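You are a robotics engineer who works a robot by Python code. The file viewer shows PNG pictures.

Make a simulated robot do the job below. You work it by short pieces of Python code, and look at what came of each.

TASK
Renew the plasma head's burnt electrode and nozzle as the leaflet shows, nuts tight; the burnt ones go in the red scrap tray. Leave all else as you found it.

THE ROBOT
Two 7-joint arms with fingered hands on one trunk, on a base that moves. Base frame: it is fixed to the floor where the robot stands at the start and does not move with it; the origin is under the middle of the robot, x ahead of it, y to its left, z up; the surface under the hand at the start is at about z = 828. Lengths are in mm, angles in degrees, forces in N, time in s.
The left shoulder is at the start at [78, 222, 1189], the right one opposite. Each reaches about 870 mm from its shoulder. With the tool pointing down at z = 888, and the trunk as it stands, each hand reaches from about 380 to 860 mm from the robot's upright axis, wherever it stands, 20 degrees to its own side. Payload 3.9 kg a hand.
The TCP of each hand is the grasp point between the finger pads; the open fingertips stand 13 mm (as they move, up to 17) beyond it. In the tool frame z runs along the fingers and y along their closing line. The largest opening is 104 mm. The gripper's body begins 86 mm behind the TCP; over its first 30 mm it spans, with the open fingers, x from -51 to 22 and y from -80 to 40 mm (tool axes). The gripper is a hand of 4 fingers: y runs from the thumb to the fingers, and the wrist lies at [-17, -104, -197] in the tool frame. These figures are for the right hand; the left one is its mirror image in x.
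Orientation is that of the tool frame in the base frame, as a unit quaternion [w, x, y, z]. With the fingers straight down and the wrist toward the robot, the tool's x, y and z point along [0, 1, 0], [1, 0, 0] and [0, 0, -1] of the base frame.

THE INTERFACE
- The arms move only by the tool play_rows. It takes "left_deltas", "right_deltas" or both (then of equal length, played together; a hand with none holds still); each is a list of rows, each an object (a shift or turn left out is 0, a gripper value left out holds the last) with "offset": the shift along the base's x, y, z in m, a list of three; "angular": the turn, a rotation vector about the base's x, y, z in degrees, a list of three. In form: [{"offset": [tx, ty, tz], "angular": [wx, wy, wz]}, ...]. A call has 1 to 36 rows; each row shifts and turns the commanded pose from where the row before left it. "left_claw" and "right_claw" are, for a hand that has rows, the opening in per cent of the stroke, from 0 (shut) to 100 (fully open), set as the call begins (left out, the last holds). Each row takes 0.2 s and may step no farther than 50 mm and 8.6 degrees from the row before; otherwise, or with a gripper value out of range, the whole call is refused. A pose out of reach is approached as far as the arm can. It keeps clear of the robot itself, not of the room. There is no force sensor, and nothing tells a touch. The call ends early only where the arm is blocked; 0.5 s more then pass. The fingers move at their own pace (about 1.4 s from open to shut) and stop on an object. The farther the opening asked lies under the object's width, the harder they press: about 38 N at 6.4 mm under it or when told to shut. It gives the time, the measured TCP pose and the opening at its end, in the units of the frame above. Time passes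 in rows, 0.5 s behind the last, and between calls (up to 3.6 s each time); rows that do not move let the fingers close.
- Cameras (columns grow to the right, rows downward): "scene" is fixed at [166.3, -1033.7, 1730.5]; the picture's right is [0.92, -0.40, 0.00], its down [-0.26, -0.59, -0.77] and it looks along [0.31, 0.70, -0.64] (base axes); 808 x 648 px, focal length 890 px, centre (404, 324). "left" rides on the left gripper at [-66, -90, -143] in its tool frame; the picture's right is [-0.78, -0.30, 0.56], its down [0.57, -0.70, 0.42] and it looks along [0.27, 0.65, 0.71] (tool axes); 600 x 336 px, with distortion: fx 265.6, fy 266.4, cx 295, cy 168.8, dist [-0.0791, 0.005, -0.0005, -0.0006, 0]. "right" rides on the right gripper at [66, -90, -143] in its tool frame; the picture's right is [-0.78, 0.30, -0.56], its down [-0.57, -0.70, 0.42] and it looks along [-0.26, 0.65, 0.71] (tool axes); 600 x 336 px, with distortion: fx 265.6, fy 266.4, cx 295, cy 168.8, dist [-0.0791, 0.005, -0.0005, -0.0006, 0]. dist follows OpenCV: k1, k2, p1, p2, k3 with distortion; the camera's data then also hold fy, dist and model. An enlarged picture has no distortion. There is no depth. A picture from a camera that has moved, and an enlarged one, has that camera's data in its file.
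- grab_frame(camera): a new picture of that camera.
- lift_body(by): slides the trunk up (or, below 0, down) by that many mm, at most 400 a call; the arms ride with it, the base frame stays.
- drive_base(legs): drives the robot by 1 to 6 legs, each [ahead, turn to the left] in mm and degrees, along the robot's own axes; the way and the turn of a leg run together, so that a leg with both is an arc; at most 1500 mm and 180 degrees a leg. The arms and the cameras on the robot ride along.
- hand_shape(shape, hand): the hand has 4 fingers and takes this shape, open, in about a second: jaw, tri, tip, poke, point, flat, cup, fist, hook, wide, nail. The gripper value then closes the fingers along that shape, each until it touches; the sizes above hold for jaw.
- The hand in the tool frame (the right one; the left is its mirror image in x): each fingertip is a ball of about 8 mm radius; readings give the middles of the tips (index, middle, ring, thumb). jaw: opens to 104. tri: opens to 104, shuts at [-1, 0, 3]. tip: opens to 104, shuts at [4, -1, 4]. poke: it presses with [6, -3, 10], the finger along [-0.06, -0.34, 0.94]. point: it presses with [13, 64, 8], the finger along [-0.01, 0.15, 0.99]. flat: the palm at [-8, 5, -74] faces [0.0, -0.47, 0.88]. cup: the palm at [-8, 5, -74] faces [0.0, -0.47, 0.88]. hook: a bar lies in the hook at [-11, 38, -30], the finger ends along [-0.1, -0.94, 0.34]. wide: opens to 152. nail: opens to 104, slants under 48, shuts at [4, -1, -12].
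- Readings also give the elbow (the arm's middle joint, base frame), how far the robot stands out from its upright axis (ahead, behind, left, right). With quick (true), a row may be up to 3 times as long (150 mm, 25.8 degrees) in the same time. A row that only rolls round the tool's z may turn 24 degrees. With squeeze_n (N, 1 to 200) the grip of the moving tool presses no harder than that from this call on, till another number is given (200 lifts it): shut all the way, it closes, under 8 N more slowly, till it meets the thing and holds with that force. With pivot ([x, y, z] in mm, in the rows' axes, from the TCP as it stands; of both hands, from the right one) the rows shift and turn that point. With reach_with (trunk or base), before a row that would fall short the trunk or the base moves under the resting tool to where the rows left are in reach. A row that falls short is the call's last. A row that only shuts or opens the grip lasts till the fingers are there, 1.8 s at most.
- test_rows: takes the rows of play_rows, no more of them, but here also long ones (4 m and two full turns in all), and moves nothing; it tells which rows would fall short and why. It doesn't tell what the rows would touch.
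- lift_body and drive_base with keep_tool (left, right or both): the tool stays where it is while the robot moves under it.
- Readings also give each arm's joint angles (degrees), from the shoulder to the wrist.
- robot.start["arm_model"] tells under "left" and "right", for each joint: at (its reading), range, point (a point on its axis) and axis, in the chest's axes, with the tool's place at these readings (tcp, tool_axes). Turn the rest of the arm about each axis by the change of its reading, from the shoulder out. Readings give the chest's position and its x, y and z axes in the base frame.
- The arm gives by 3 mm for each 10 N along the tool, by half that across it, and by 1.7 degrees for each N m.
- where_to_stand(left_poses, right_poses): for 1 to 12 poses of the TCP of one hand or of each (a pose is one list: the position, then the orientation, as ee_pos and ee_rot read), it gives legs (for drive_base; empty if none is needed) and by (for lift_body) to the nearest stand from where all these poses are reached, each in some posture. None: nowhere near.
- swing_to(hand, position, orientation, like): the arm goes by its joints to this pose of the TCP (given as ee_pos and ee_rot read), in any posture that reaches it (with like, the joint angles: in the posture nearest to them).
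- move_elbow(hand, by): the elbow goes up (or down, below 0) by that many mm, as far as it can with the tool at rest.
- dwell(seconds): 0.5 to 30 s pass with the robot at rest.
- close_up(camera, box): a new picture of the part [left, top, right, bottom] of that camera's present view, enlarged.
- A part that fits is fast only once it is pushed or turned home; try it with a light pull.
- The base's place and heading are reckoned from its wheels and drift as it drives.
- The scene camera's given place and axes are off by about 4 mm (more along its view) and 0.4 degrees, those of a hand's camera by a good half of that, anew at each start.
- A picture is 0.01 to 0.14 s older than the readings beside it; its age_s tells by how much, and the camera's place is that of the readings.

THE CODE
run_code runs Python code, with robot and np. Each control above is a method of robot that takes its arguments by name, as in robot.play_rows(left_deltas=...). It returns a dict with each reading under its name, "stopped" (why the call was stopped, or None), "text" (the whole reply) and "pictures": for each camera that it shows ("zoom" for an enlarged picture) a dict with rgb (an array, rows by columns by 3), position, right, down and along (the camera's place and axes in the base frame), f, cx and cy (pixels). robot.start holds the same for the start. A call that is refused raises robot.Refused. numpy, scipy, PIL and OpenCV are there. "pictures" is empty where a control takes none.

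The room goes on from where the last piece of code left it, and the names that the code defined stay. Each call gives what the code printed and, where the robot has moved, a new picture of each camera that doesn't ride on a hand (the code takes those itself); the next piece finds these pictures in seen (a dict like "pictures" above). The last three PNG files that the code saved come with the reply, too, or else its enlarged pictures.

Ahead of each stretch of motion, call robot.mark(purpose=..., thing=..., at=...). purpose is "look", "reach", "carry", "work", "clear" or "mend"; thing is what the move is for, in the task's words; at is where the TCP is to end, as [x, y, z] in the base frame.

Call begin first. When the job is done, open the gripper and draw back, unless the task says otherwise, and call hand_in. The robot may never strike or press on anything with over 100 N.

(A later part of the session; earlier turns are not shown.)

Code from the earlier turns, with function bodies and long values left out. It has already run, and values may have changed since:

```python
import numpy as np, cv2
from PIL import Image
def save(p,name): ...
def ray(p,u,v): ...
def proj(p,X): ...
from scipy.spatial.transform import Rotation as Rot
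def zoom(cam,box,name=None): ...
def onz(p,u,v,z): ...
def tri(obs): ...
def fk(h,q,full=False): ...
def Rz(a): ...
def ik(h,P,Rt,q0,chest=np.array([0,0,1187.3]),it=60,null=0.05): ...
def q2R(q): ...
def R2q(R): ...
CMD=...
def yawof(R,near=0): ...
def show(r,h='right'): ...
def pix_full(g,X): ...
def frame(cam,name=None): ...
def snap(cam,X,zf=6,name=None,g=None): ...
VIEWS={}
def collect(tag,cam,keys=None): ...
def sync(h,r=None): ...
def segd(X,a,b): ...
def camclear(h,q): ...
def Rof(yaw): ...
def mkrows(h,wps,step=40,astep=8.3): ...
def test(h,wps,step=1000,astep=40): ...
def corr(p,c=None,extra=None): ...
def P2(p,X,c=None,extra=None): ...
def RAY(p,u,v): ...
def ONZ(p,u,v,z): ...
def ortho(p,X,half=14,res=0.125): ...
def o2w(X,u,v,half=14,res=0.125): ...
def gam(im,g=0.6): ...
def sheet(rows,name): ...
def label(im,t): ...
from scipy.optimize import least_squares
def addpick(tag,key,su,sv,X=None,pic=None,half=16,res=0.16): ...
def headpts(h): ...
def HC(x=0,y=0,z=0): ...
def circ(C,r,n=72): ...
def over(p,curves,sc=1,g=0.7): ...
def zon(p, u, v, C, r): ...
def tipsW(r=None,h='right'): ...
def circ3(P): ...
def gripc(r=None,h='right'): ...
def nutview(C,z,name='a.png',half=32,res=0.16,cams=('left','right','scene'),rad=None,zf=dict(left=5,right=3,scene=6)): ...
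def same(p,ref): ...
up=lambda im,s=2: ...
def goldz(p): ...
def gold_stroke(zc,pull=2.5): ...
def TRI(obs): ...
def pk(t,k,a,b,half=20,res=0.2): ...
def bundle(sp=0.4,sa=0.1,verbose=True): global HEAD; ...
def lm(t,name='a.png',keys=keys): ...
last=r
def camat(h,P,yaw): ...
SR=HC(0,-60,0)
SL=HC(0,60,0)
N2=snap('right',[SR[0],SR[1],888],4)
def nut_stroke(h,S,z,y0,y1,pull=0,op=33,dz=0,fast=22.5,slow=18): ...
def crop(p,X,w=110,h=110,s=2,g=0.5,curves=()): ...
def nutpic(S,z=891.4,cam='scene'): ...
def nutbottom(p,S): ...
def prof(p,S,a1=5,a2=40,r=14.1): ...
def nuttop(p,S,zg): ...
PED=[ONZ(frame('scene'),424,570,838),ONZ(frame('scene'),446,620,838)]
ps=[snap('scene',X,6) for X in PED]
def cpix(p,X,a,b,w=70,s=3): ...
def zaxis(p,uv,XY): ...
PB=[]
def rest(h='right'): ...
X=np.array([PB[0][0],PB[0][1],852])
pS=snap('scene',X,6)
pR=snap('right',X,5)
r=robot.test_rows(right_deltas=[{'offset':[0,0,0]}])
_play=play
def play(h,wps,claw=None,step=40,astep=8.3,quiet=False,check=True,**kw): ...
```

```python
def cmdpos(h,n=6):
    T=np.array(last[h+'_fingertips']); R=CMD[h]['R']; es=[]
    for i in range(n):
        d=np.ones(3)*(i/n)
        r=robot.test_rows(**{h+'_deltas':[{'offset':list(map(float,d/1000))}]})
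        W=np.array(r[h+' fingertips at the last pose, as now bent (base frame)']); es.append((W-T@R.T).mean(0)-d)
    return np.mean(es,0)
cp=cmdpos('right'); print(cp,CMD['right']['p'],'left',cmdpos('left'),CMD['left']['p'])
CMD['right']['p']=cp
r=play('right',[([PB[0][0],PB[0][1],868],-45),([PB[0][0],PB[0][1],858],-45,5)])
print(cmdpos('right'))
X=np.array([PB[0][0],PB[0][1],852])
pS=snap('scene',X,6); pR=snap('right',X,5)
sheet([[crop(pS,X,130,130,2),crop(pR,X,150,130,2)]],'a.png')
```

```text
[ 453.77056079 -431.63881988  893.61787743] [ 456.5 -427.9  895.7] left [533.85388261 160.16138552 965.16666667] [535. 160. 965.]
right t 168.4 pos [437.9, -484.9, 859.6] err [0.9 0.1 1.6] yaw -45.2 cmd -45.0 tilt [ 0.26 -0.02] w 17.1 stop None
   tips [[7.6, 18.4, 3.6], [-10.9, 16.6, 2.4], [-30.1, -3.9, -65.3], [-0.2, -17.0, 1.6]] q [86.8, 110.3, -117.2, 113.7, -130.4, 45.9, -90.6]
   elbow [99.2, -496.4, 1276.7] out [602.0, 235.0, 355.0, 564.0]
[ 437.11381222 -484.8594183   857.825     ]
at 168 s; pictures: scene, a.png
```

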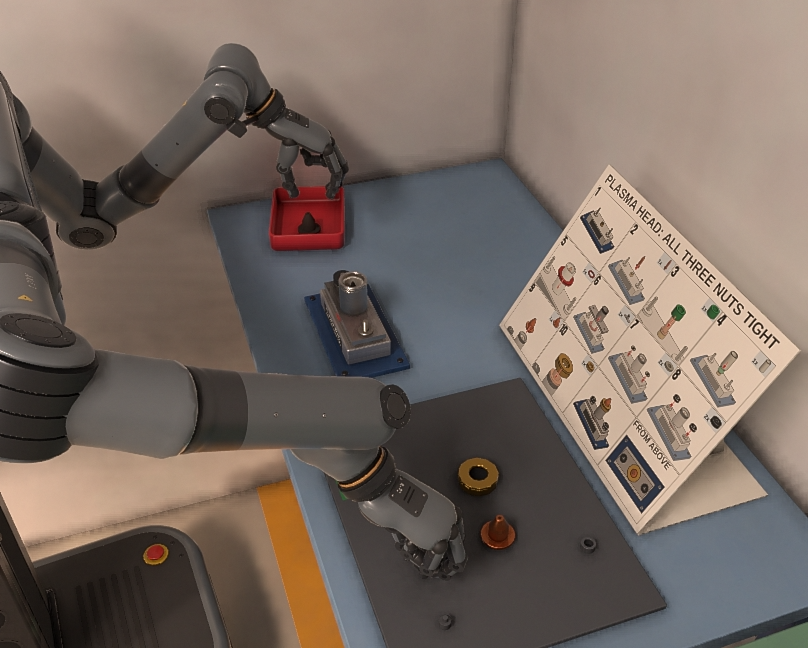

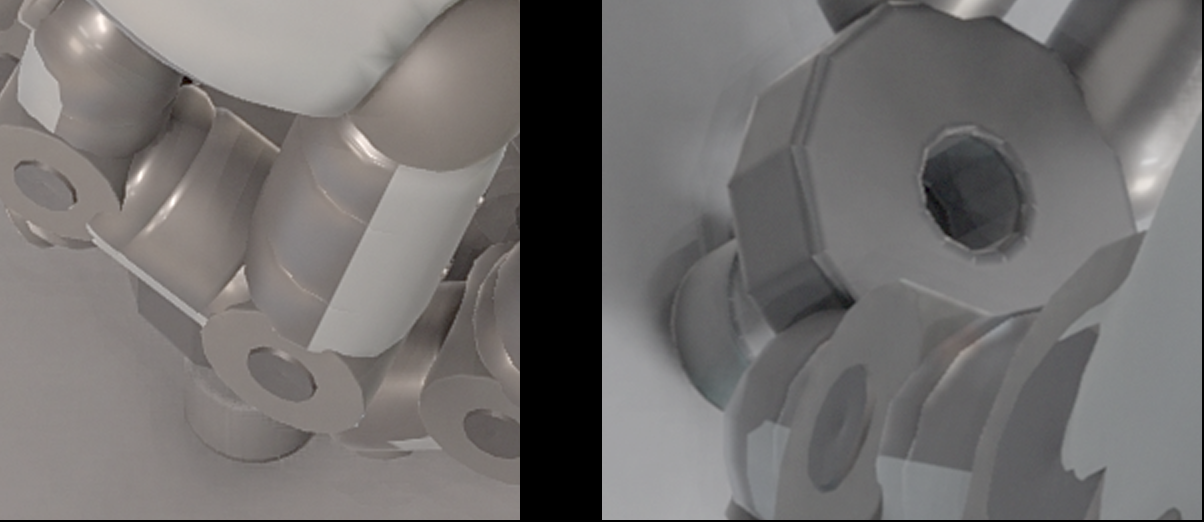

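```python
def poly(R,z,ph=0,n=12):
    a=np.radians(ph+np.arange(n+1)*360/n); return np.c_[R*np.cos(a),R*np.sin(a),np.full(n+1,z)]
def xf(x,P): # x: top centre xyz, phase, tilt x, tilt y
    return np.array(x[:3])+(Rot.from_rotvec(np.radians([x[4],x[5],0])).as_matrix()@Rz(x[3])@np.atleast_2d(P).T).T
def edgefit(views,x0,model,prior,iters=(6,4,2.5,1.5),mask=None,verbose=True):
    # model(x,cam_pos)->list of polylines (world); pulls them onto picture edges
    x=np.array(x0,float); x0=x.copy()
    G=[]
    for p in views:
        im=cv2.GaussianBlur(np.sqrt(p['rgb'].astype(np.float32)),(0,0),0.9); G.append((cv2.Sobel(im,cv2.CV_32F,1,0),cv2.Sobel(im,cv2.CV_32F,0,1)))
    for rng in iters:
        T=[]
        for vi,(p,(gx,gy)) in enumerate(zip(views,G)):
            pts,tan=model(x,corr(p)[0],vi); uv=P2(p,pts); t=P2(p,pts+0.05*tan)-uv; t/=np.linalg.norm(t,axis=1)[:,None]; nn=np.c_[-t[:,1],t[:,0]]
            s=np.arange(-rng,rng+.01,0.25); Q=(uv[:,None]+s[None,:,None]*nn[:,None]-0.5).astype(np.float32)
            a=cv2.remap(gx,Q[...,0],Q[...,1],cv2.INTER_LINEAR);b=cv2.remap(gy,Q[...,0],Q[...,1],cv2.INTER_LINEAR)
            gn=np.linalg.norm(a*nn[:,None,0:1]+b*nn[:,None,1:2],axis=2); gt=np.linalg.norm(a*t[:,None,0:1]+b*t[:,None,1:2],axis=2)
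            sc=(gn-1.0*gt)*np.exp(-(s/rng)**2*0.5); j=sc.argmax(1); best=sc.max(1); ok=(best>0.6)&(j>0)&(j<len(s)-1)
            T.append((uv+s[j][:,None]*nn,nn,ok))
        xs=x.copy()
        def f(xx):
            r=[]
            for vi,(p,(q,nn,ok)) in enumerate(zip(views,T)):
                pts,_=model(xx,corr(p)[0],vi,xs); r.append(((P2(p,pts)-q)*nn).sum(1)[ok]/0.7)
            return np.r_[np.concatenate(r),(xx-x0)/prior]
        s_=least_squares(f,x,loss='cauchy',f_scale=1.5); x=s_.x
    if verbose: print('fit',x.round(2),'n',[int(t[2].sum()) for t in T],'med',np.median(np.abs(s_.fun[:-len(x)])).round(2))
    return x
def pnp(obs,x0,prior):
    def f(x): return np.r_[np.concatenate([(P2(p,xf(x,L))[0]-uv)/0.8 for p,L,uv in obs]),(x-x0)/prior]
    s=least_squares(f,np.array(x0,float)); sd=np.sqrt(np.diag(np.linalg.inv(s.jac.T@s.jac))); print('pnp',s.x.round(2),'sd',sd.round(2),'res',np.abs(s.fun[:-6]).max().round(1)); return s.x
def cpix2(p,X,a,b,w,h,s):
    u,v=P2(p,X)[0]; return np.array([(int(round(u*s))-w*s+a+0.5)/s,(int(round(v*s))-h*s+b+0.5)/s])
RN=14.49
def nutcurves(x): return [xf(x,poly(RN,-0.4)),xf(x,poly(RN,-9.6)),xf(x,poly(4.9,0))]
cp_=lambda a,b:cpix2(pR,X,a-602,b,150,130,2)
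Ct=ONZ(pR,*cp_(977,194),863); print(Ct)
for ab in [(826,59),(793,148),(813,254),(1119,156)]:
    d=ONZ(pR,*cp_(*ab),862.6)-Ct; print(np.degrees(np.arctan2(d[1],d[0])).round(1),np.linalg.norm(d[:2]).round(2))
```

```text
[ 438.74413394 -485.04311015  863.        ]
34.6 14.69
64.0 15.04
92.6 14.83
-91.0 14.41
at 168 s; pictures: none, as the robot has not moved
```

```python
def V(k,z,R=RN): return np.array([R*np.cos(np.radians(30*k)),R*np.sin(np.radians(30*k)),z])
obs=[(pR,V(1,-0.4),cp_(826,59)),(pR,V(2,-0.4),cp_(793,148)),(pR,V(3,-0.4),cp_(813,254)),(pR,V(-3,-0.3),cp_(1119,156)),(pR,V(1,-9.6),cp_(759,100)),(pR,V(2,-9.6),cp_(729,185)),(pR,V(3,-9.6),cp_(750,293)),(pR,np.zeros(3),cp_(977,194))]
xn=pnp(obs,np.r_[Ct,2,0,0],np.array([5,5,5,10,4,4]))
def tool(X,r=None,h='right'):
    r=r or last; return q2R(r[h+'_ee_rot']).T@(np.array(X)-np.array(r[h+'_ee_pos']))
print('top centre in tool',tool(xn[:3]).round(2),'bottom',xf(xn,[0,0,-10]).round(2))
pedc=lambda B:[circ([B[0],B[1],828],7.4),circ([B[0],B[1],837.5],7.4),circ([B[0],B[1],843.2],3.1)]
sheet([[crop(pS,X,130,130,2,curves=nutcurves(xn)+pedc(PB[0])),crop(pR,X,190,130,2,curves=nutcurves(xn)+pedc(PB[0]))]],'a.png')
```

```text
pnp [ 4.3829e+02 -4.8334e+02  8.6485e+02  1.4700e+00  1.6000e-01  1.6400e+00] sd [0.1  0.46 0.63 0.27 0.45 0.47] res 3.4
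top centre in tool [ 1.39 -0.82 -5.24] bottom [[ 438.   -483.31  854.85]]
at 168 s; pictures: a.png
```

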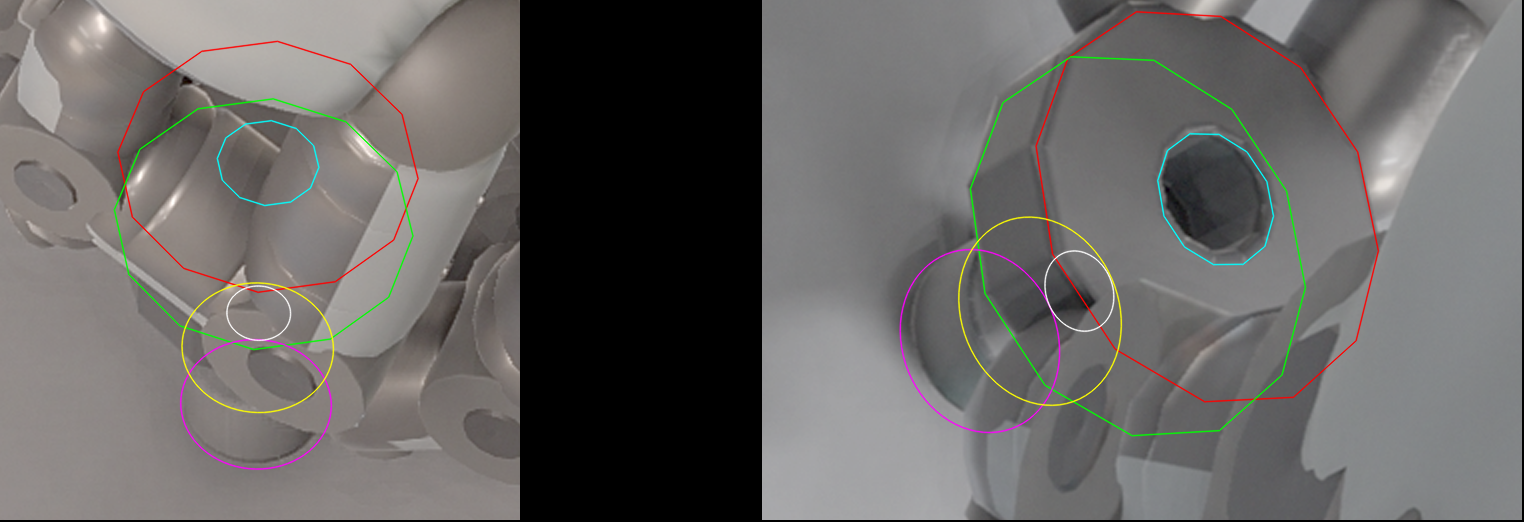

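```python
rows=[]
for t in ['R6','R4','L3','L0']:
    p=VIEWS[t]['sL']; im=np.ascontiguousarray(gam(ortho(p,[SL[0],SL[1],891.4],20,0.1),0.45)); n=im.shape[0]
    for rr in (14.5,): cv2.circle(im,(int((n-1)*8),int((n-1)*8)),int(rr/0.1*16),(255,0,0),1,cv2.LINE_AA,4)
    rows.append(label(im,t))
sheet([rows],'a.png')
sheet([[crop(pS,X,80,80,5,g=0.45,curves=[])]],'b.png')
```

```text
at 168 s; pictures: a.png, b.png
```

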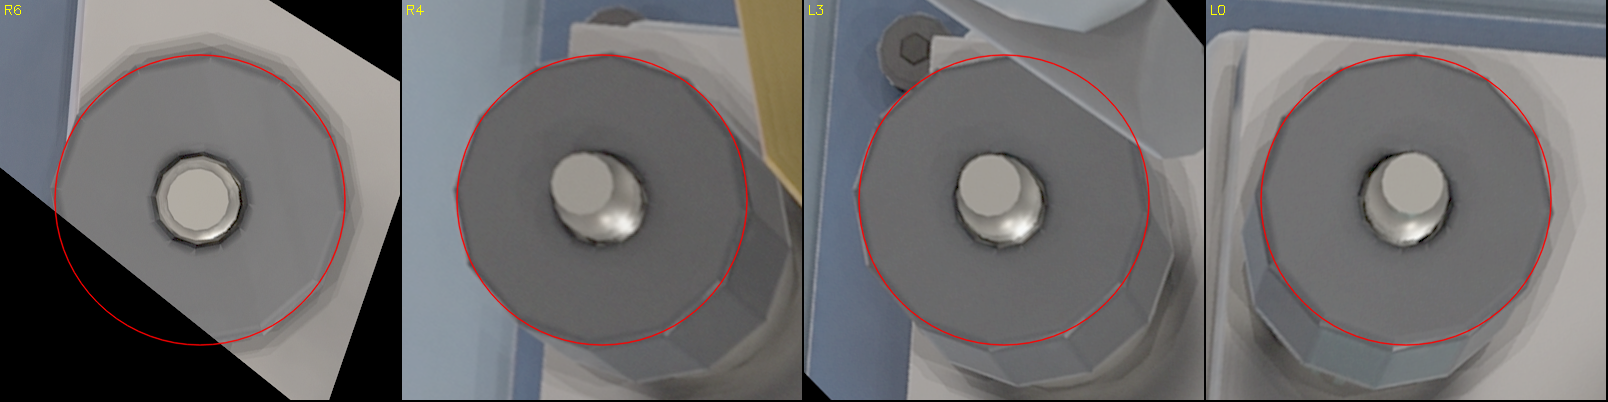

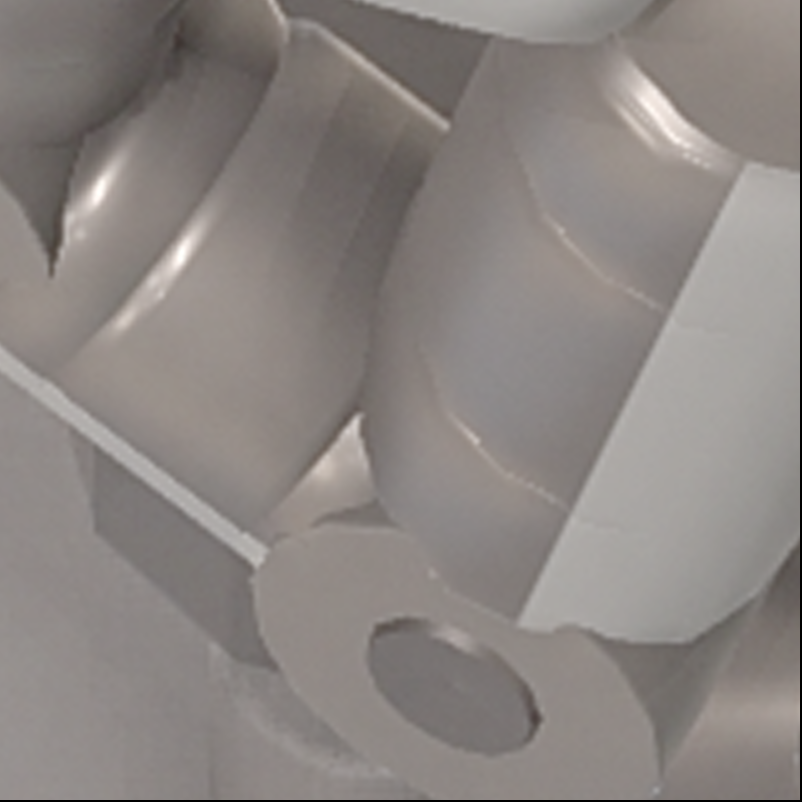

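```python
def orth(p,Xc,half=20,res=0.1,rad=(),g=0.45,lab=''):
    im=np.ascontiguousarray(gam(ortho(p,Xc,half,res),g)); n=im.shape[0]
    for rr in rad: cv2.circle(im,(int((n-1)*8),int((n-1)*8)),int(rr/res*16),(255,0,0),1,cv2.LINE_AA,4)
    return label(im,lab)
pS2=snap('scene',X,6); pR2=snap('right',X+[0,0,6],5); print(pR['position'],pR2['position'])
sheet([[orth(pR2,ONZ(pR,*cp_(977,194),z),20,0.07,(14.5,4.9),lab=str(z)) for z in (864.85,861.8)]],'a.png')
sheet([[crop(pS2,X,130,130,2,curves=nutcurves(xn)+pedc(PB[0]))]],'b.png')
```

```text
[ 421.4 -373.1 1002.7] [ 421.4 -373.1 1002.7]
at 168 s; pictures: a.png, b.png
```

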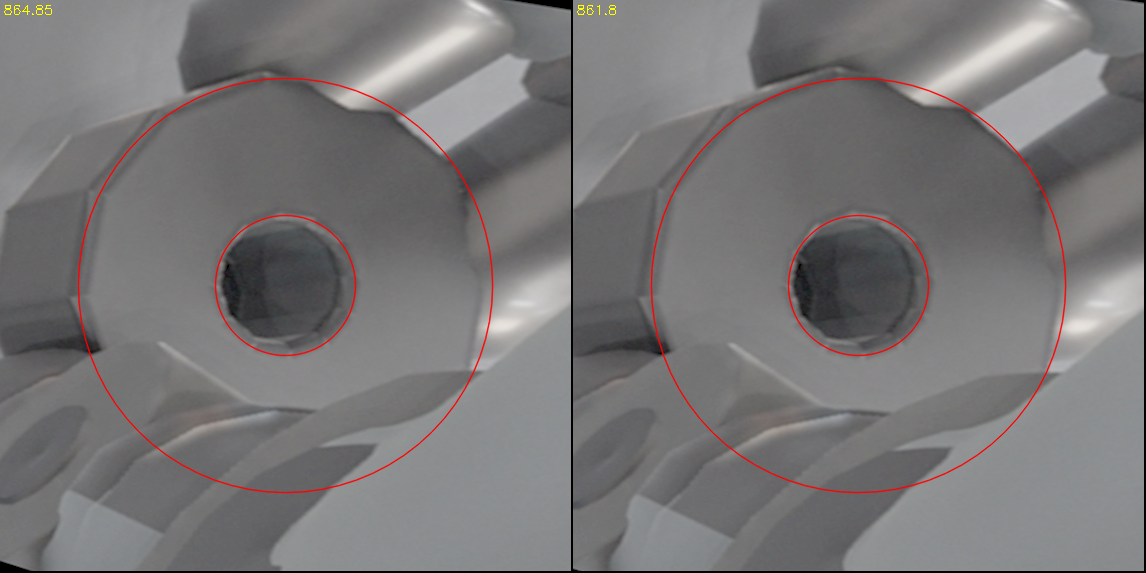

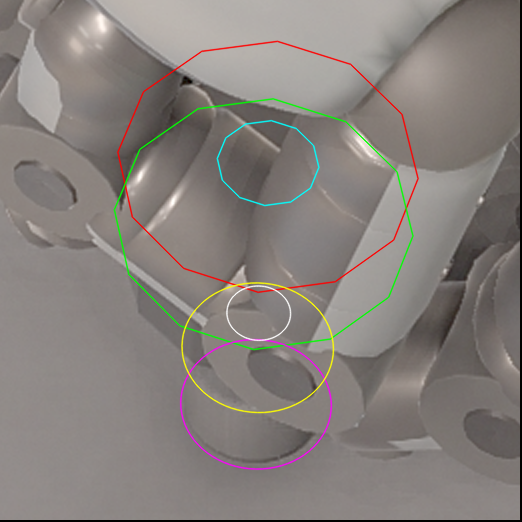

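```python
Xo=ONZ(pR,*cp_(977,194),864.85)
op=lambda a,b:P2(pR2,o2w(Xo,a,b,20,0.07))[0]
obs=[(pR2,V(1,0,14.0),op(167,114)),(pR2,V(2,0,14.0),op(104,194)),(pR2,V(3,0,14.0),op(90,298)),(pR2,V(-1,0,14.0),op(395,111)),
(pR2,V(0,-.5),op(266,70)),(pR2,V(1,-.5),op(155,110)),(pR2,V(2,-.5),op(88,190)),(pR2,V(3,-.5),op(72,297)),(pR2,V(1,-9.5),op(72,136)),(pR2,V(2,-9.5),op(8,212)),(pR2,np.zeros(3),op(286,282)),
(pS,V(6,-9.6),cpix2(pS,X,95,528,80,80,5)),(pS,V(7,-9.6),cpix2(pS,X,228,658,80,80,5))]
xn=pnp(obs,np.r_[Ct,2,0,0],np.array([5,5,5,10,8,8]))
print('top centre in tool',tool(xn[:3]).round(2),'bottom',xf(xn,[0,0,-10]).round(2))
sheet([[crop(pS,X,130,130,2,curves=nutcurves(xn)+pedc(PB[0])),crop(pR2,X+[0,0,6],190,150,2,curves=nutcurves(xn)+pedc(PB[0]))]],'a.png')
```

```text
pnp [ 4.3896e+02 -4.8528e+02  8.6252e+02  2.7000e+00 -1.8400e+00  8.3000e-01] sd [0.04 0.09 0.12 0.22 0.44 0.41] res 10.4
top centre in tool [ 0.49  1.02 -2.91] bottom [[ 438.81 -485.6   852.53]]
at 168 s; pictures: a.png
```

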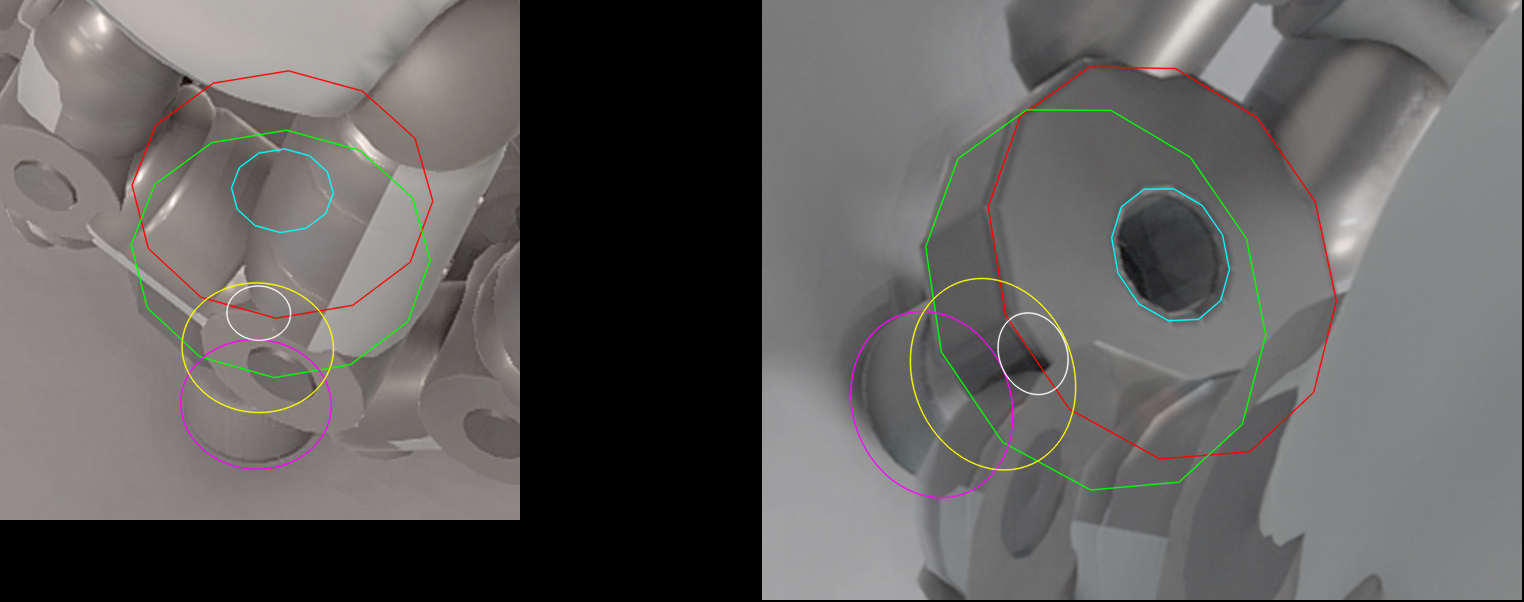

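```python
pR3=snap('right',xn[:3]+[0,3,-2],6); print(pR3['f'])
Image.fromarray(up(gam(pR3['rgb'][:,80:520],0.42),3)).save('a.png')
```

```text
1554.1
at 168 s; pictures: a.png
```

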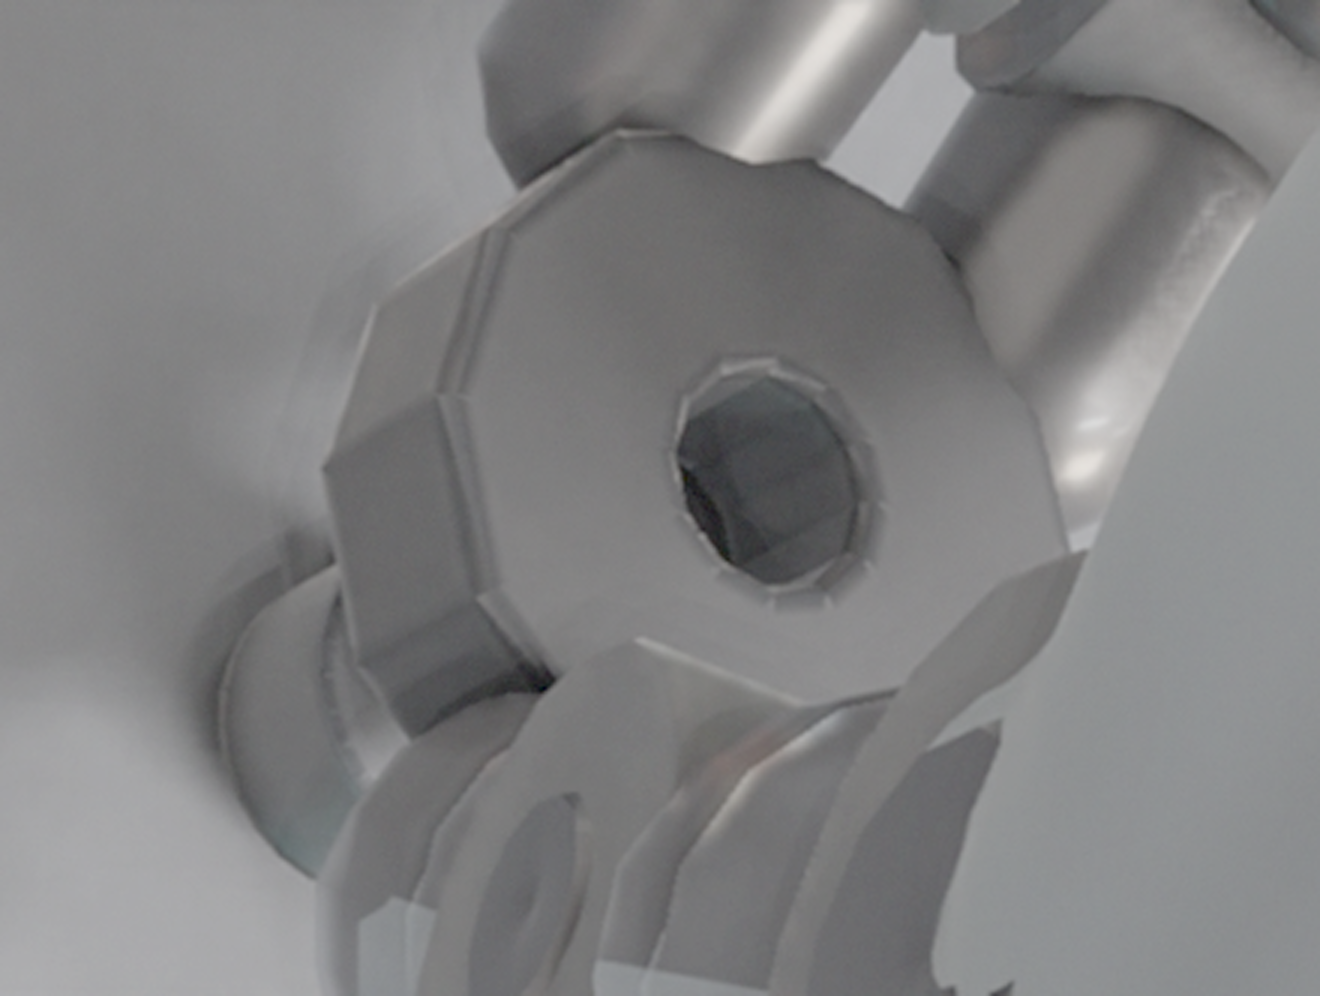

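```python
q3=lambda a,b:np.array([(a+.5)/3+80,(b+.5)/3])
hole=[(725,360),(682,392),(670,450),(685,510),(718,573),(773,605),(833,605),(873,567),(885,507),(870,445),(832,388),(780,357)]
def mk(d):
    R,ch,Hh,rh,ci=d
    o=[(pR3,V(k,-ch,R),q3(*ab)) for k,ab in enumerate([(617,128),(483,233),(439,397),(478,598)])]
    o+=[(pR3,V(k,0,R-ci),q3(*ab)) for k,ab in enumerate([(630,137),(509,236),(467,398),(499,590)])]
    o+=[(pR3,V(k+1,-Hh,R),q3(*ab)) for k,ab in enumerate([(377,305),(324,468),(360,665)])]
    o+=[(pR3,V(k,0,rh),q3(*ab)) for k,ab in enumerate(hole)]
    return o
for usescene in (0,1):
    def f(x):
        o=mk(x[6:])
        if usescene: o+=[(pS,V(6,-x[8],x[6]),cpix2(pS,X,95,528,80,80,5)),(pS,V(7,-x[8],x[6]),cpix2(pS,X,228,658,80,80,5))]
        return np.r_[np.concatenate([(P2(p,xf(x,L))[0]-uv) for p,L,uv in o]),(x[6:]-[14.52,.5,9.6,4.9,.5])/[.05,.3,.4,.3,.3]]
    s=least_squares(f,np.r_[xn,14.5,.5,9.6,4.9,.5]); print(s.x.round(2),np.abs(s.fun).max().round(1),s.fun.round(1)); xn2=s.x[:6]
    print('bottom',xf(xn2,[0,0,-10]).round(2))
```

```text
[ 4.3836e+02 -4.8104e+02  8.6807e+02  4.0800e+00  6.5000e-01  1.0800e+00
  1.4520e+01  6.4000e-01  9.0700e+00  4.9500e+00  6.1000e-01] 2.8 [-0.9  2.1  2.8 -1.9 -0.2  0.2 -0.5  0.8 -0.1  1.9  1.  -1.2 -1.7 -0.8
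 -0.1 -0.   0.2 -0.7 -0.2  0.5 -0.6  0.5 -0.1 -0.7  0.7 -0.1 -0.6 -0.
 -0.9  2.3  1.5  0.3  1.5 -0.1 -0.3 -1.2 -0.6 -0.6 -0.  -0.   0.1 -1.
 -0.2 -0.2 -0.5 -0.1  0.1  0.5 -1.3  0.2  0.4]
bottom [[ 438.18 -480.93  858.08]]
[ 4.3899e+02 -4.8529e+02  8.6275e+02  3.7300e+00  2.7000e-01  9.3000e-01
  1.4780e+01  8.4000e-01  9.8700e+00  5.1200e+00  4.0000e-01] 5.2 [-0.2  4.6  3.9 -0.2  0.8  0.7 -0.3 -0.2  0.5  2.1  1.5 -1.3 -1.8 -1.2
 -0.6 -0.7  0.5  1.4 -0.   1.3 -1.2 -0.1 -0.1 -0.7  0.6 -0.2 -0.8 -0.2
 -1.4  2.1  0.9  0.1  0.9 -0.2 -0.8 -1.3 -1.  -0.5 -0.2  0.1  0.  -0.8
 -0.1 -0.1 -0.4 -0.1  2.9 -1.4  3.5 -2.   5.2  1.1  0.7  0.7 -0.3]
bottom [[ 438.83 -485.24  852.75]]
at 168 s; pictures: none, as the robot has not moved
```

```python
print(N2['f'],N2['cx'],N2['cy'],pR3['cx'],pR3['cy'])
sheet([[orth(N2,[SR[0],SR[1],891.7],20,0.07,(14.5,4.9),lab='on stud'),orth(pR3,ONZ(pR3,*q3(776,480),862.7),20,0.07,(14.5,4.9),lab='held 862.7')]],'a.png')
```

```text
1028.9 311.7 -62.7 323.5 -141.2
at 168 s; pictures: a.png
```

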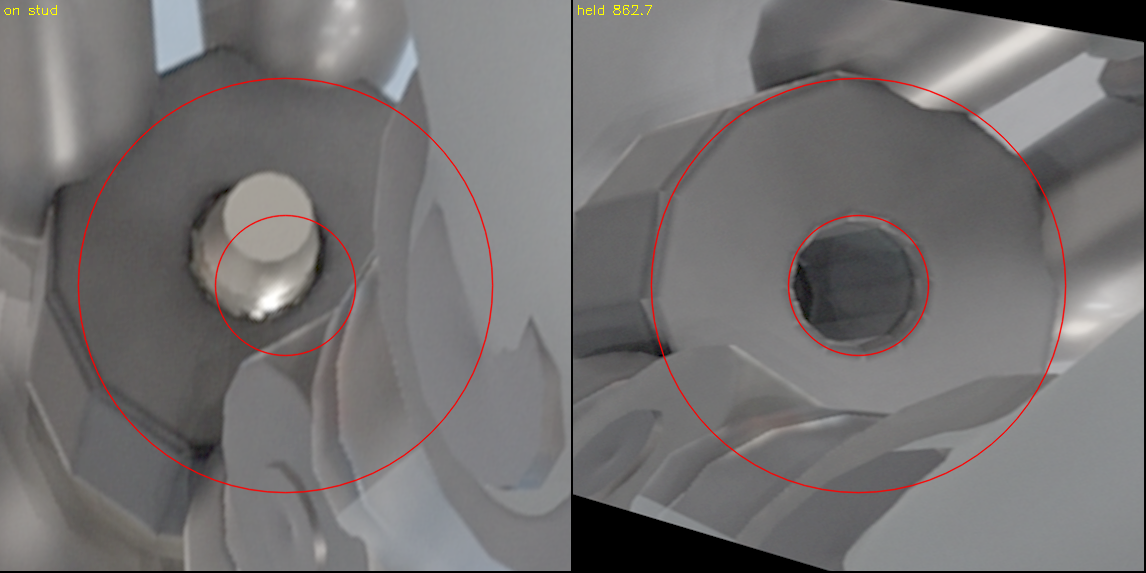

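```python
def ball(p,Xc,r=8):
    o=corr(p)[0]; d=Xc-o; d/=np.linalg.norm(d); a=np.cross(d,[0,0,1.]);a/=np.linalg.norm(a);b=np.cross(d,a); t=np.linspace(0,2*np.pi,49)[:,None]; return Xc+r*(a*np.cos(t)+b*np.sin(t))
W=tipsW()
pS3=snap('scene',X+[0,0,25],6); pR4=snap('right',X+[0,0,6],3.5)
Image.fromarray(over(pS3,[ball(pS3,w) for w in W],1.3,0.5)).save('a.png')
Image.fromarray(over(pR4,[ball(pR4,w) for w in W[[0,1,3]]],2,0.5)).save('b.png')
```

```text
at 168 s; pictures: a.png, b.png
```

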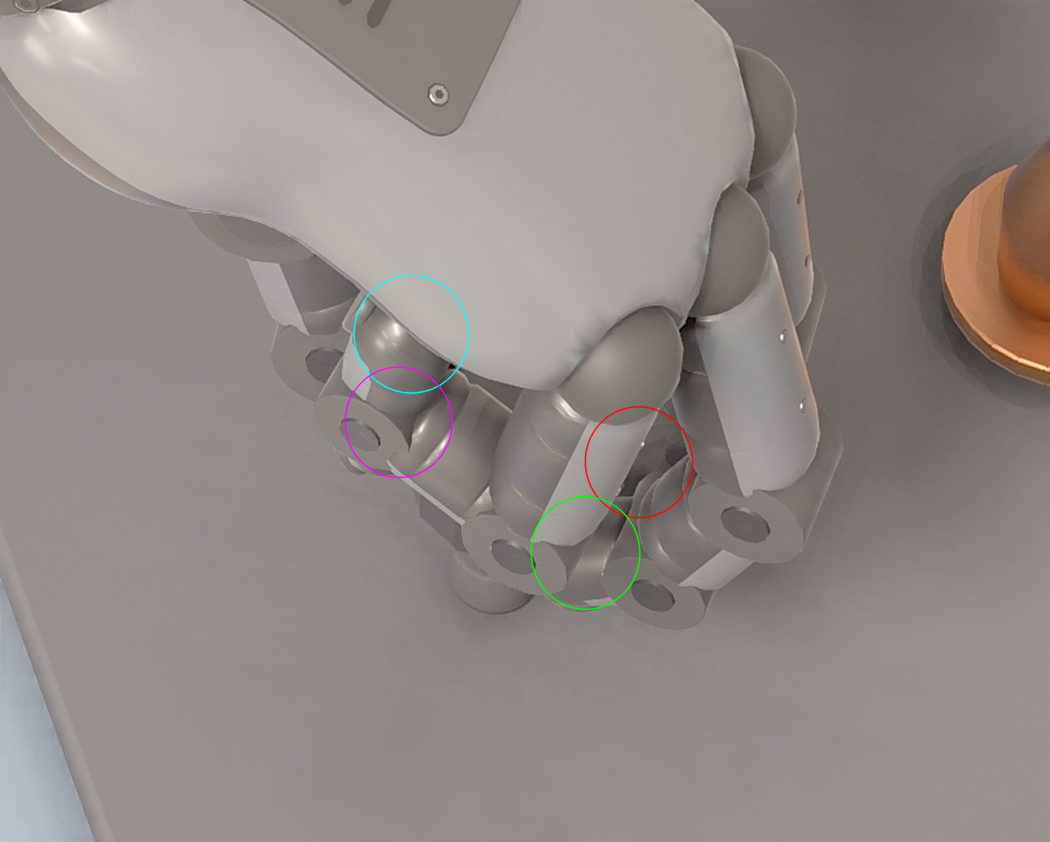

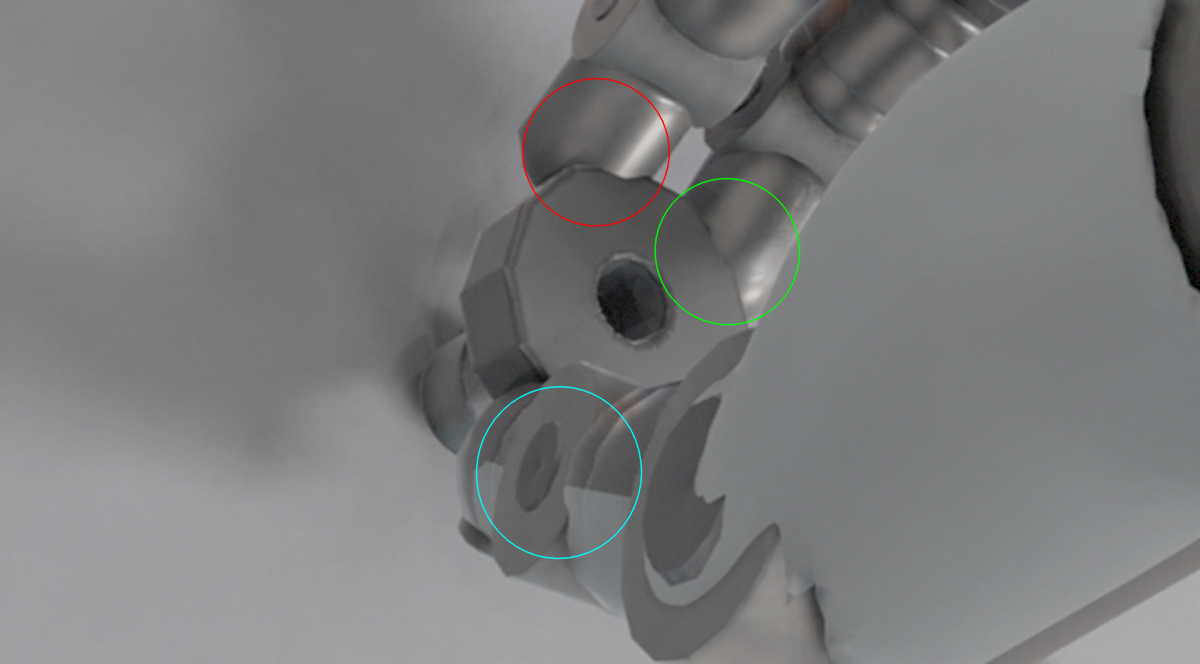

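```python
NB=tool([438.8,-485.3,852.7]); print(NB)
def world(T,r=None,h='right'):
    r=r or last; return np.array(r[h+'_ee_pos'])+q2R(r[h+'_ee_rot'])@np.array(T)
r=play('right',[(CMD['right']['p']+[-1.9,0.1,-7.5],None,4)])
print('bore',world(NB).round(1))
X=np.array([PB[0][0],PB[0][1],846])
pS=snap('scene',X,6); pR=snap('right',X,5)
xe=np.r_[world(NB)+[0,0,10],3.7,0,0]
sheet([[crop(pS,X,130,130,2,curves=nutcurves(xe)+pedc(PB[0])),crop(pR,X,190,150,2,curves=nutcurves(xe)+pedc(PB[0]))]],'a.png')
```

```text
[0.33693458 0.89456    6.90407398]
right t 169.2 pos [435.6, -483.7, 851.0] err [0.5 1.2 0.5] yaw -45.1 cmd -45.0 tilt [ 0.15 -0.06] w 17.1 stop None
   tips [[7.6, 18.4, 3.6], [-10.9, 16.6, 2.4], [-30.1, -3.9, -65.3], [-0.2, -17.0, 1.6]] q [85.8, 109.2, -117.6, 113.6, -132.1, 45.3, -88.3]
   elbow [107.3, -496.5, 1279.0] out [602.0, 235.0, 355.0, 565.0]
bore [ 436.5 -484.1  844.1]
at 169 s; pictures: scene, a.png
```

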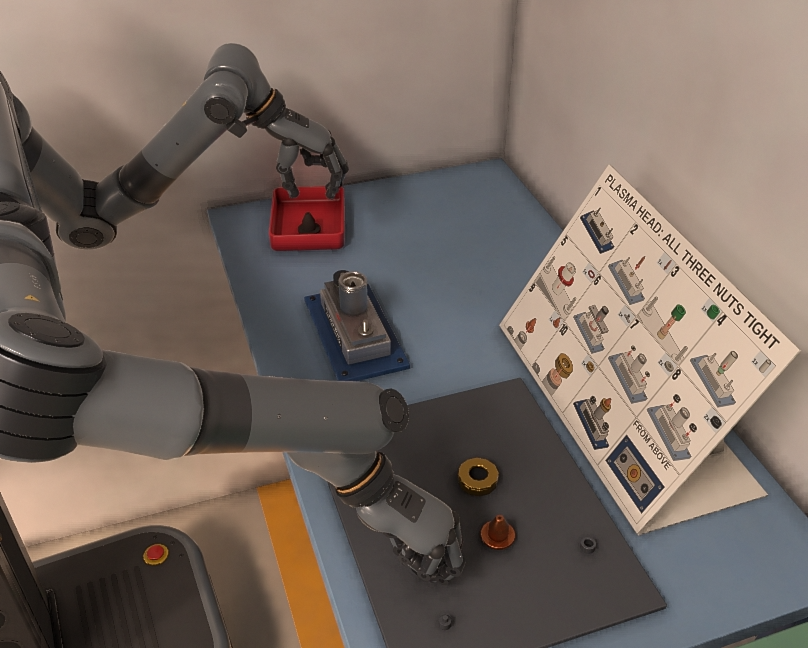

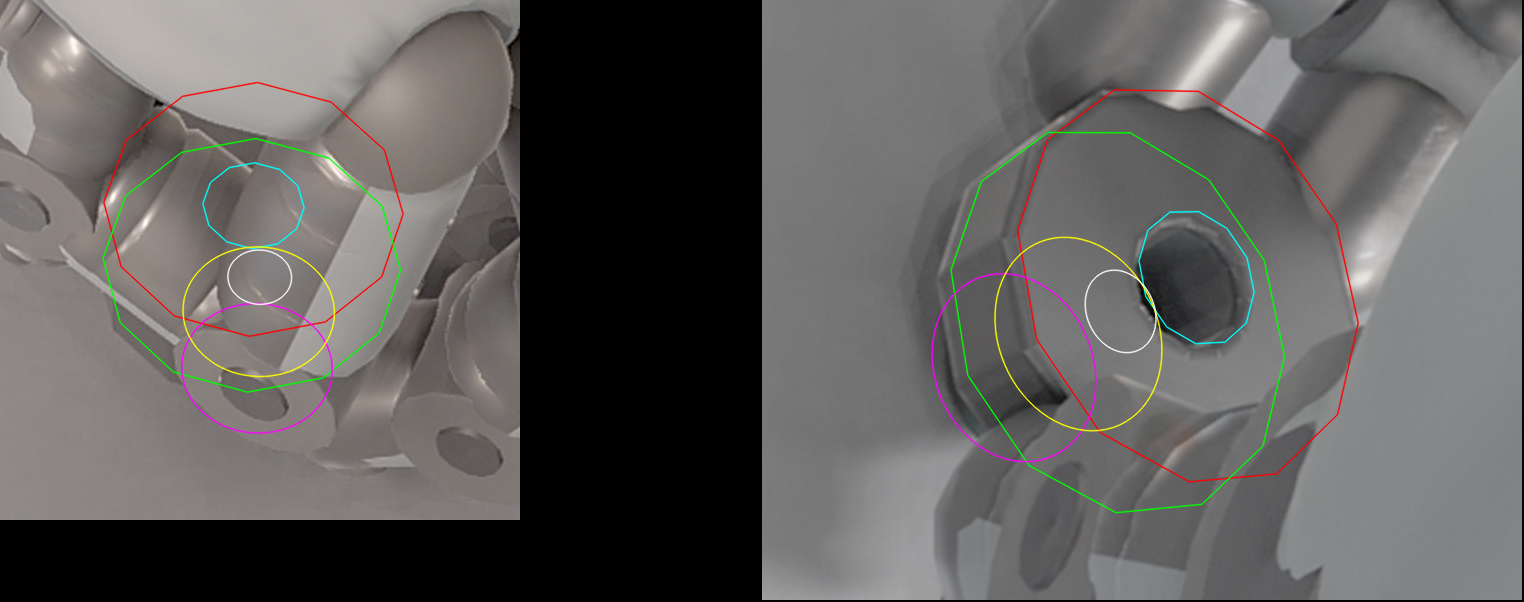

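```python
r=play('right',[(CMD['right']['p']+[0.9,-0.7,-1],None,4),(CMD['right']['p']+[0.9,-0.7,-7.5],None,2.2)])
print('bore',world(NB).round(1))
X=np.array([PB[0][0],PB[0][1],843])
pS=snap('scene',X,6); pR=snap('right',X,5)
xe=np.r_[PB[0][:2],847.5,3.7,0,0]
sheet([[crop(pS,X,130,130,2,curves=nutcurves(xe)+pedc(PB[0])),crop(pR,X,190,150,2,curves=nutcurves(xe)+pedc(PB[0]))]],'a.png')
```

```text
right t 170.2 pos [435.6, -484.9, 848.5] err [-0.4  0.7  5.5] yaw -45.1 cmd -45.0 tilt [ 0.41 -0.08] w 17.4 stop None
   tips [[8.5, 17.8, 2.4], [-10.9, 16.6, 2.4], [-30.1, -3.9, -65.3], [1.3, -18.4, 2.7]] q [85.3, 108.4, -117.6, 113.0, -132.7, 44.8, -87.4]
   elbow [110.7, -495.9, 1275.9] out [601.0, 235.0, 356.0, 564.0]
bore [ 436.5 -485.3  841.6]
at 170 s; pictures: scene, a.png
```

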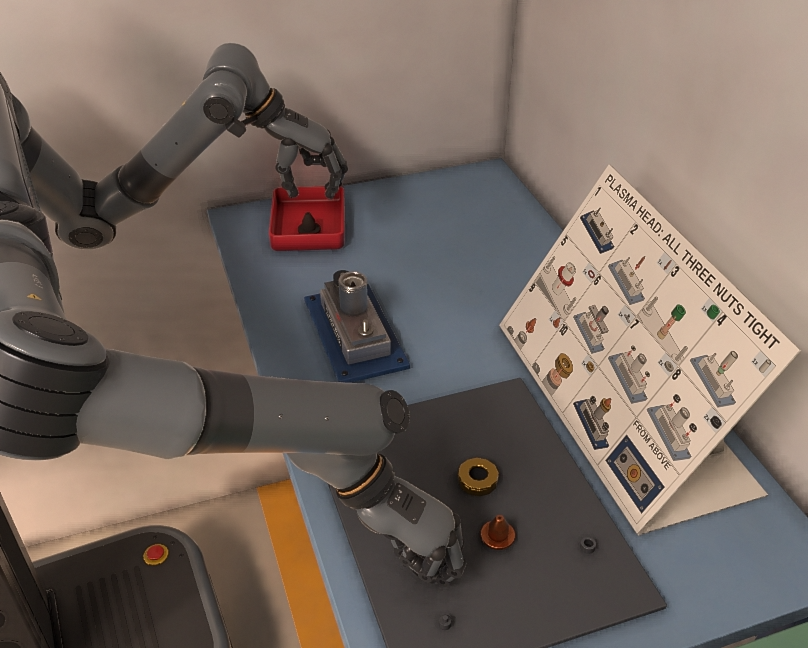

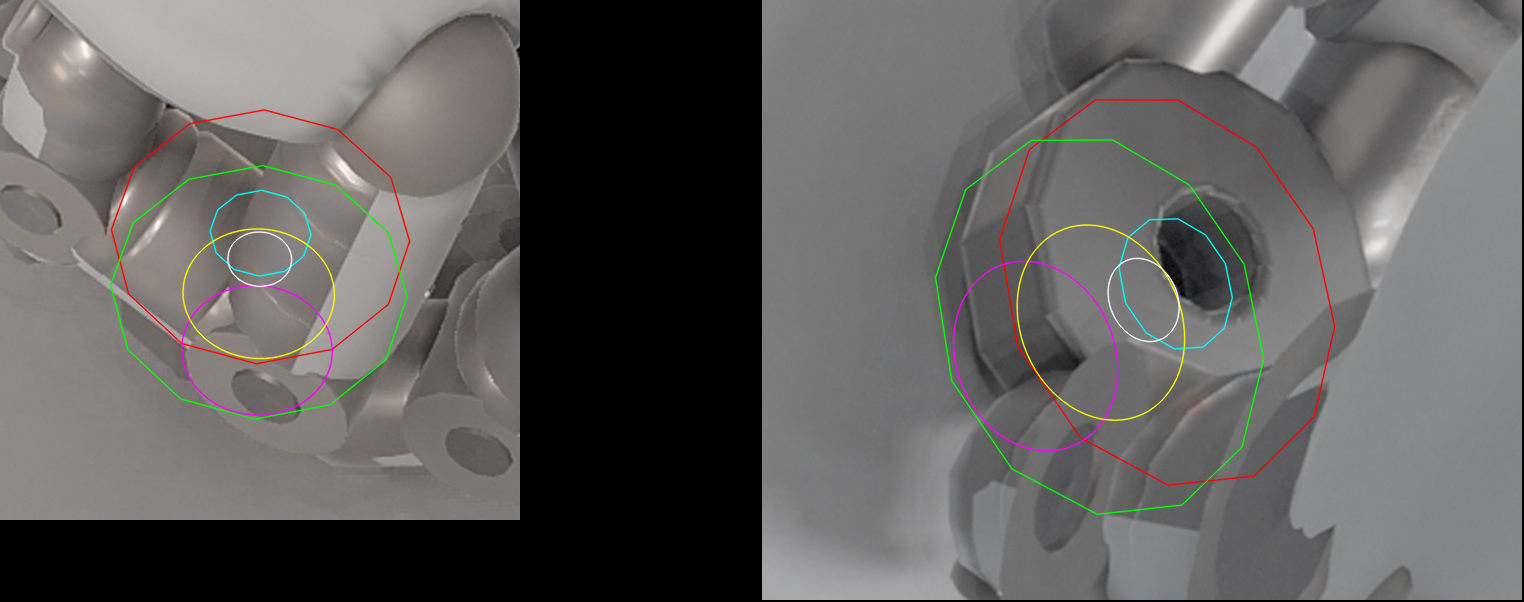

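```python
p=snap('scene',[SR[0],SR[1],880],6); pl=snap('left',[SR[0],SR[1],880],6); pl2=snap('left',[SL[0],SL[1],880],6)
cv=lambda S:[circ([S[0],S[1],875.4],10),circ([S[0],S[1],878.4],10),circ([S[0],S[1],894.7],3)]
sheet([[crop(p,[SR[0],SR[1],882],70,70,4,curves=cv(SR)),crop(p,[SR[0],SR[1],882],70,70,4)],[crop(pl2,[SL[0],SL[1],882],130,130,2,curves=cv(SL)+[circ([SL[0],SL[1],881.8],14.5)]),crop(pR,X+[0,0,9],130,130,2,g=0.35)]],'a.png')
```

```text
at 170 s; pictures: a.png
```

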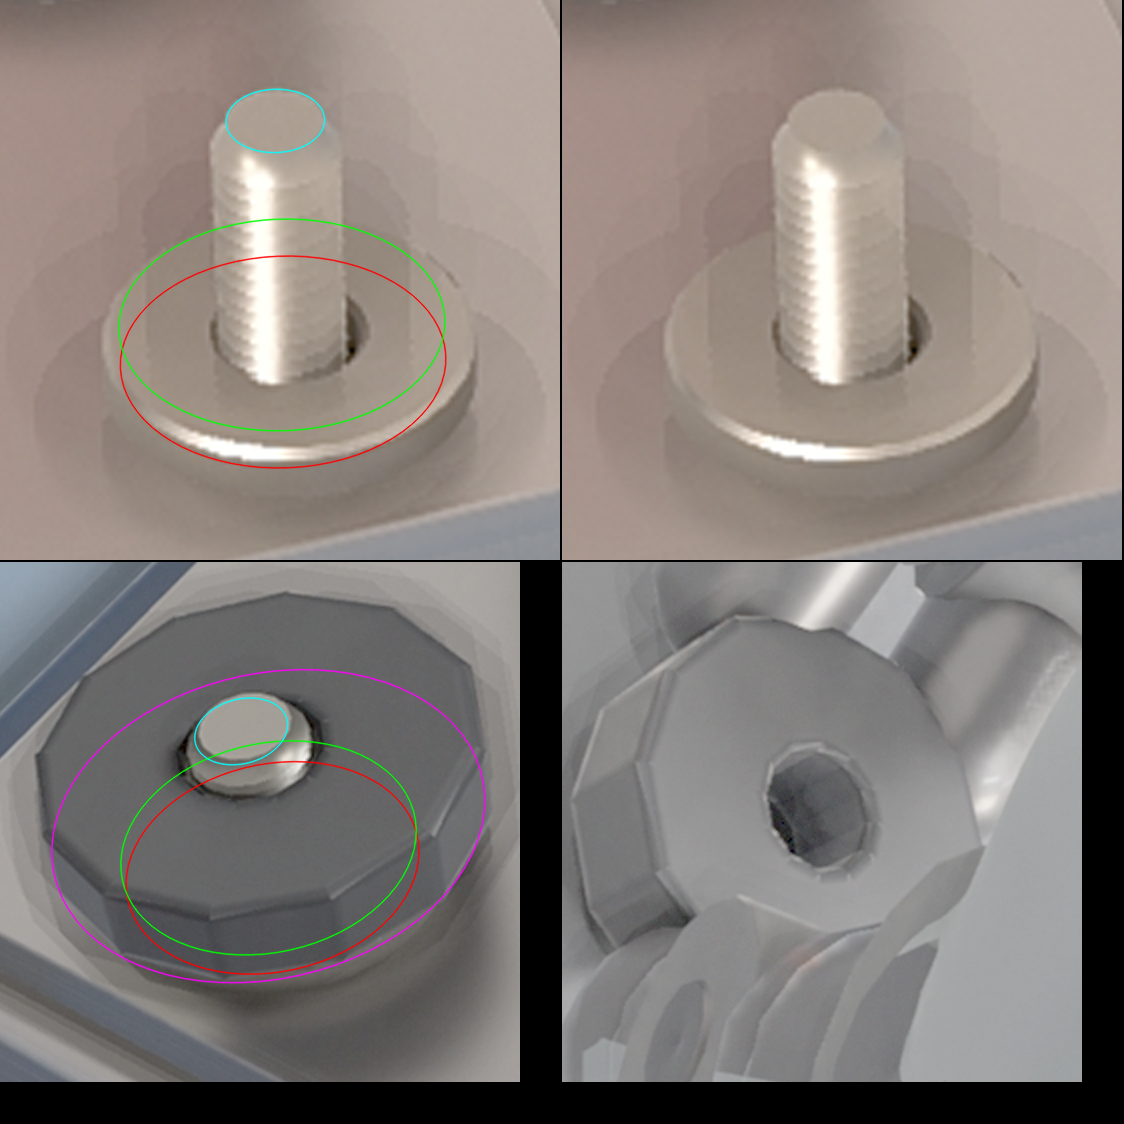

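```python
robot.mark(purpose='clear',thing='right thumb nut',at=[440,-480,885])
r=play('right',[(CMD['right']['p']+[0,0,4],None),(None,None),(CMD['right']['p']+[0,0,22],None,18),([445,-470,900],-50)],claw=39)
X=np.array([PB[0][0],PB[0][1],848])
pS=snap('scene',X,6); pR=snap('right',X,5)
xe=np.r_[PB[0][:2],851.5,3.7,0,0]
sheet([[crop(pS,X,130,130,2,curves=nutcurves(xe)+pedc(PB[0])),crop(pR,X,190,150,2,curves=nutcurves(xe)+pedc(PB[0]))]],'a.png')
test('right',[([520,-150,975],-130),([SL[0],SL[1]+4,965],-237),([SL[0],SL[1],890],-237),(None,-147),(None,-237)],step=1000,astep=30)
q=last['right_joint angles']
for P,yw in [([480,-300,950],-90),([520,-150,975],-130),([524,-60,970],-190),([SL[0],SL[1],965],-237),([SL[0],SL[1],890],-237),([SL[0],SL[1],890],-210),([SL[0],SL[1],890],-180),([SL[0],SL[1],890],-147)]:
    q,e,el=ik('right',np.array(P),Rof(yw),q,null=0.01); print(yw,q.round(),round(e,1),el.round())
```

```text
right t 171.6 pos [448.3, -468.3, 903.3] err [3.3 1.7 3.3] yaw -50.1 cmd -50.0 tilt [-0.19  0.18] w 41.0 stop None
   tips [[8.9, 28.7, 3.8], [-10.3, 27.4, 4.3], [-30.2, -7.3, -55.1], [0.1, -29.2, 3.5]] q [89.2, 112.0, -111.5, 116.4, -124.3, 55.8, -91.9]
   elbow [93.2, -499.0, 1283.2] out [602.0, 235.0, 355.0, 566.0]
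14 every row is in reach
right fingertips at the last pose, as now bent (base frame): [[506.0, 39.0, 886.0], [523.0, 49.0, 886.0], [558.0, 30.0, 945.0], [545.0, -5.0, 887.0]]
-90 [  95.   76. -102.  108. -103.   97.  -41.] 0.0 [ 264. -436. 1286.]
-130 [ 96.  44. -99.  74. -75. 110.  -6.] 0.0 [ 360. -310. 1263.]
-190 [ 89.  36. -94.  58. -48. 101.  46.] 0.0 [ 373. -284. 1219.]
-237 [ 86.  41. -90.  69. -42.  71.  89.] 0.0 [ 367. -307. 1211.]
-237 [ 79.  36. -92.  65. -44.  67.  84.] 0.0 [ 368. -298. 1172.]
-210 [ 82.  25. -94.  49. -45.  87.  61.] 0.0 [ 377. -240. 1166.]
-180 [ 86.  13. -99.  34. -50. 102.  33.] 0.0 [ 375. -177. 1166.]
-147 [  91.    6. -106.   31.  -59.  108.    5.] 0.0 [ 369. -139. 1178.]
at 172 s; pictures: scene, a.png
```

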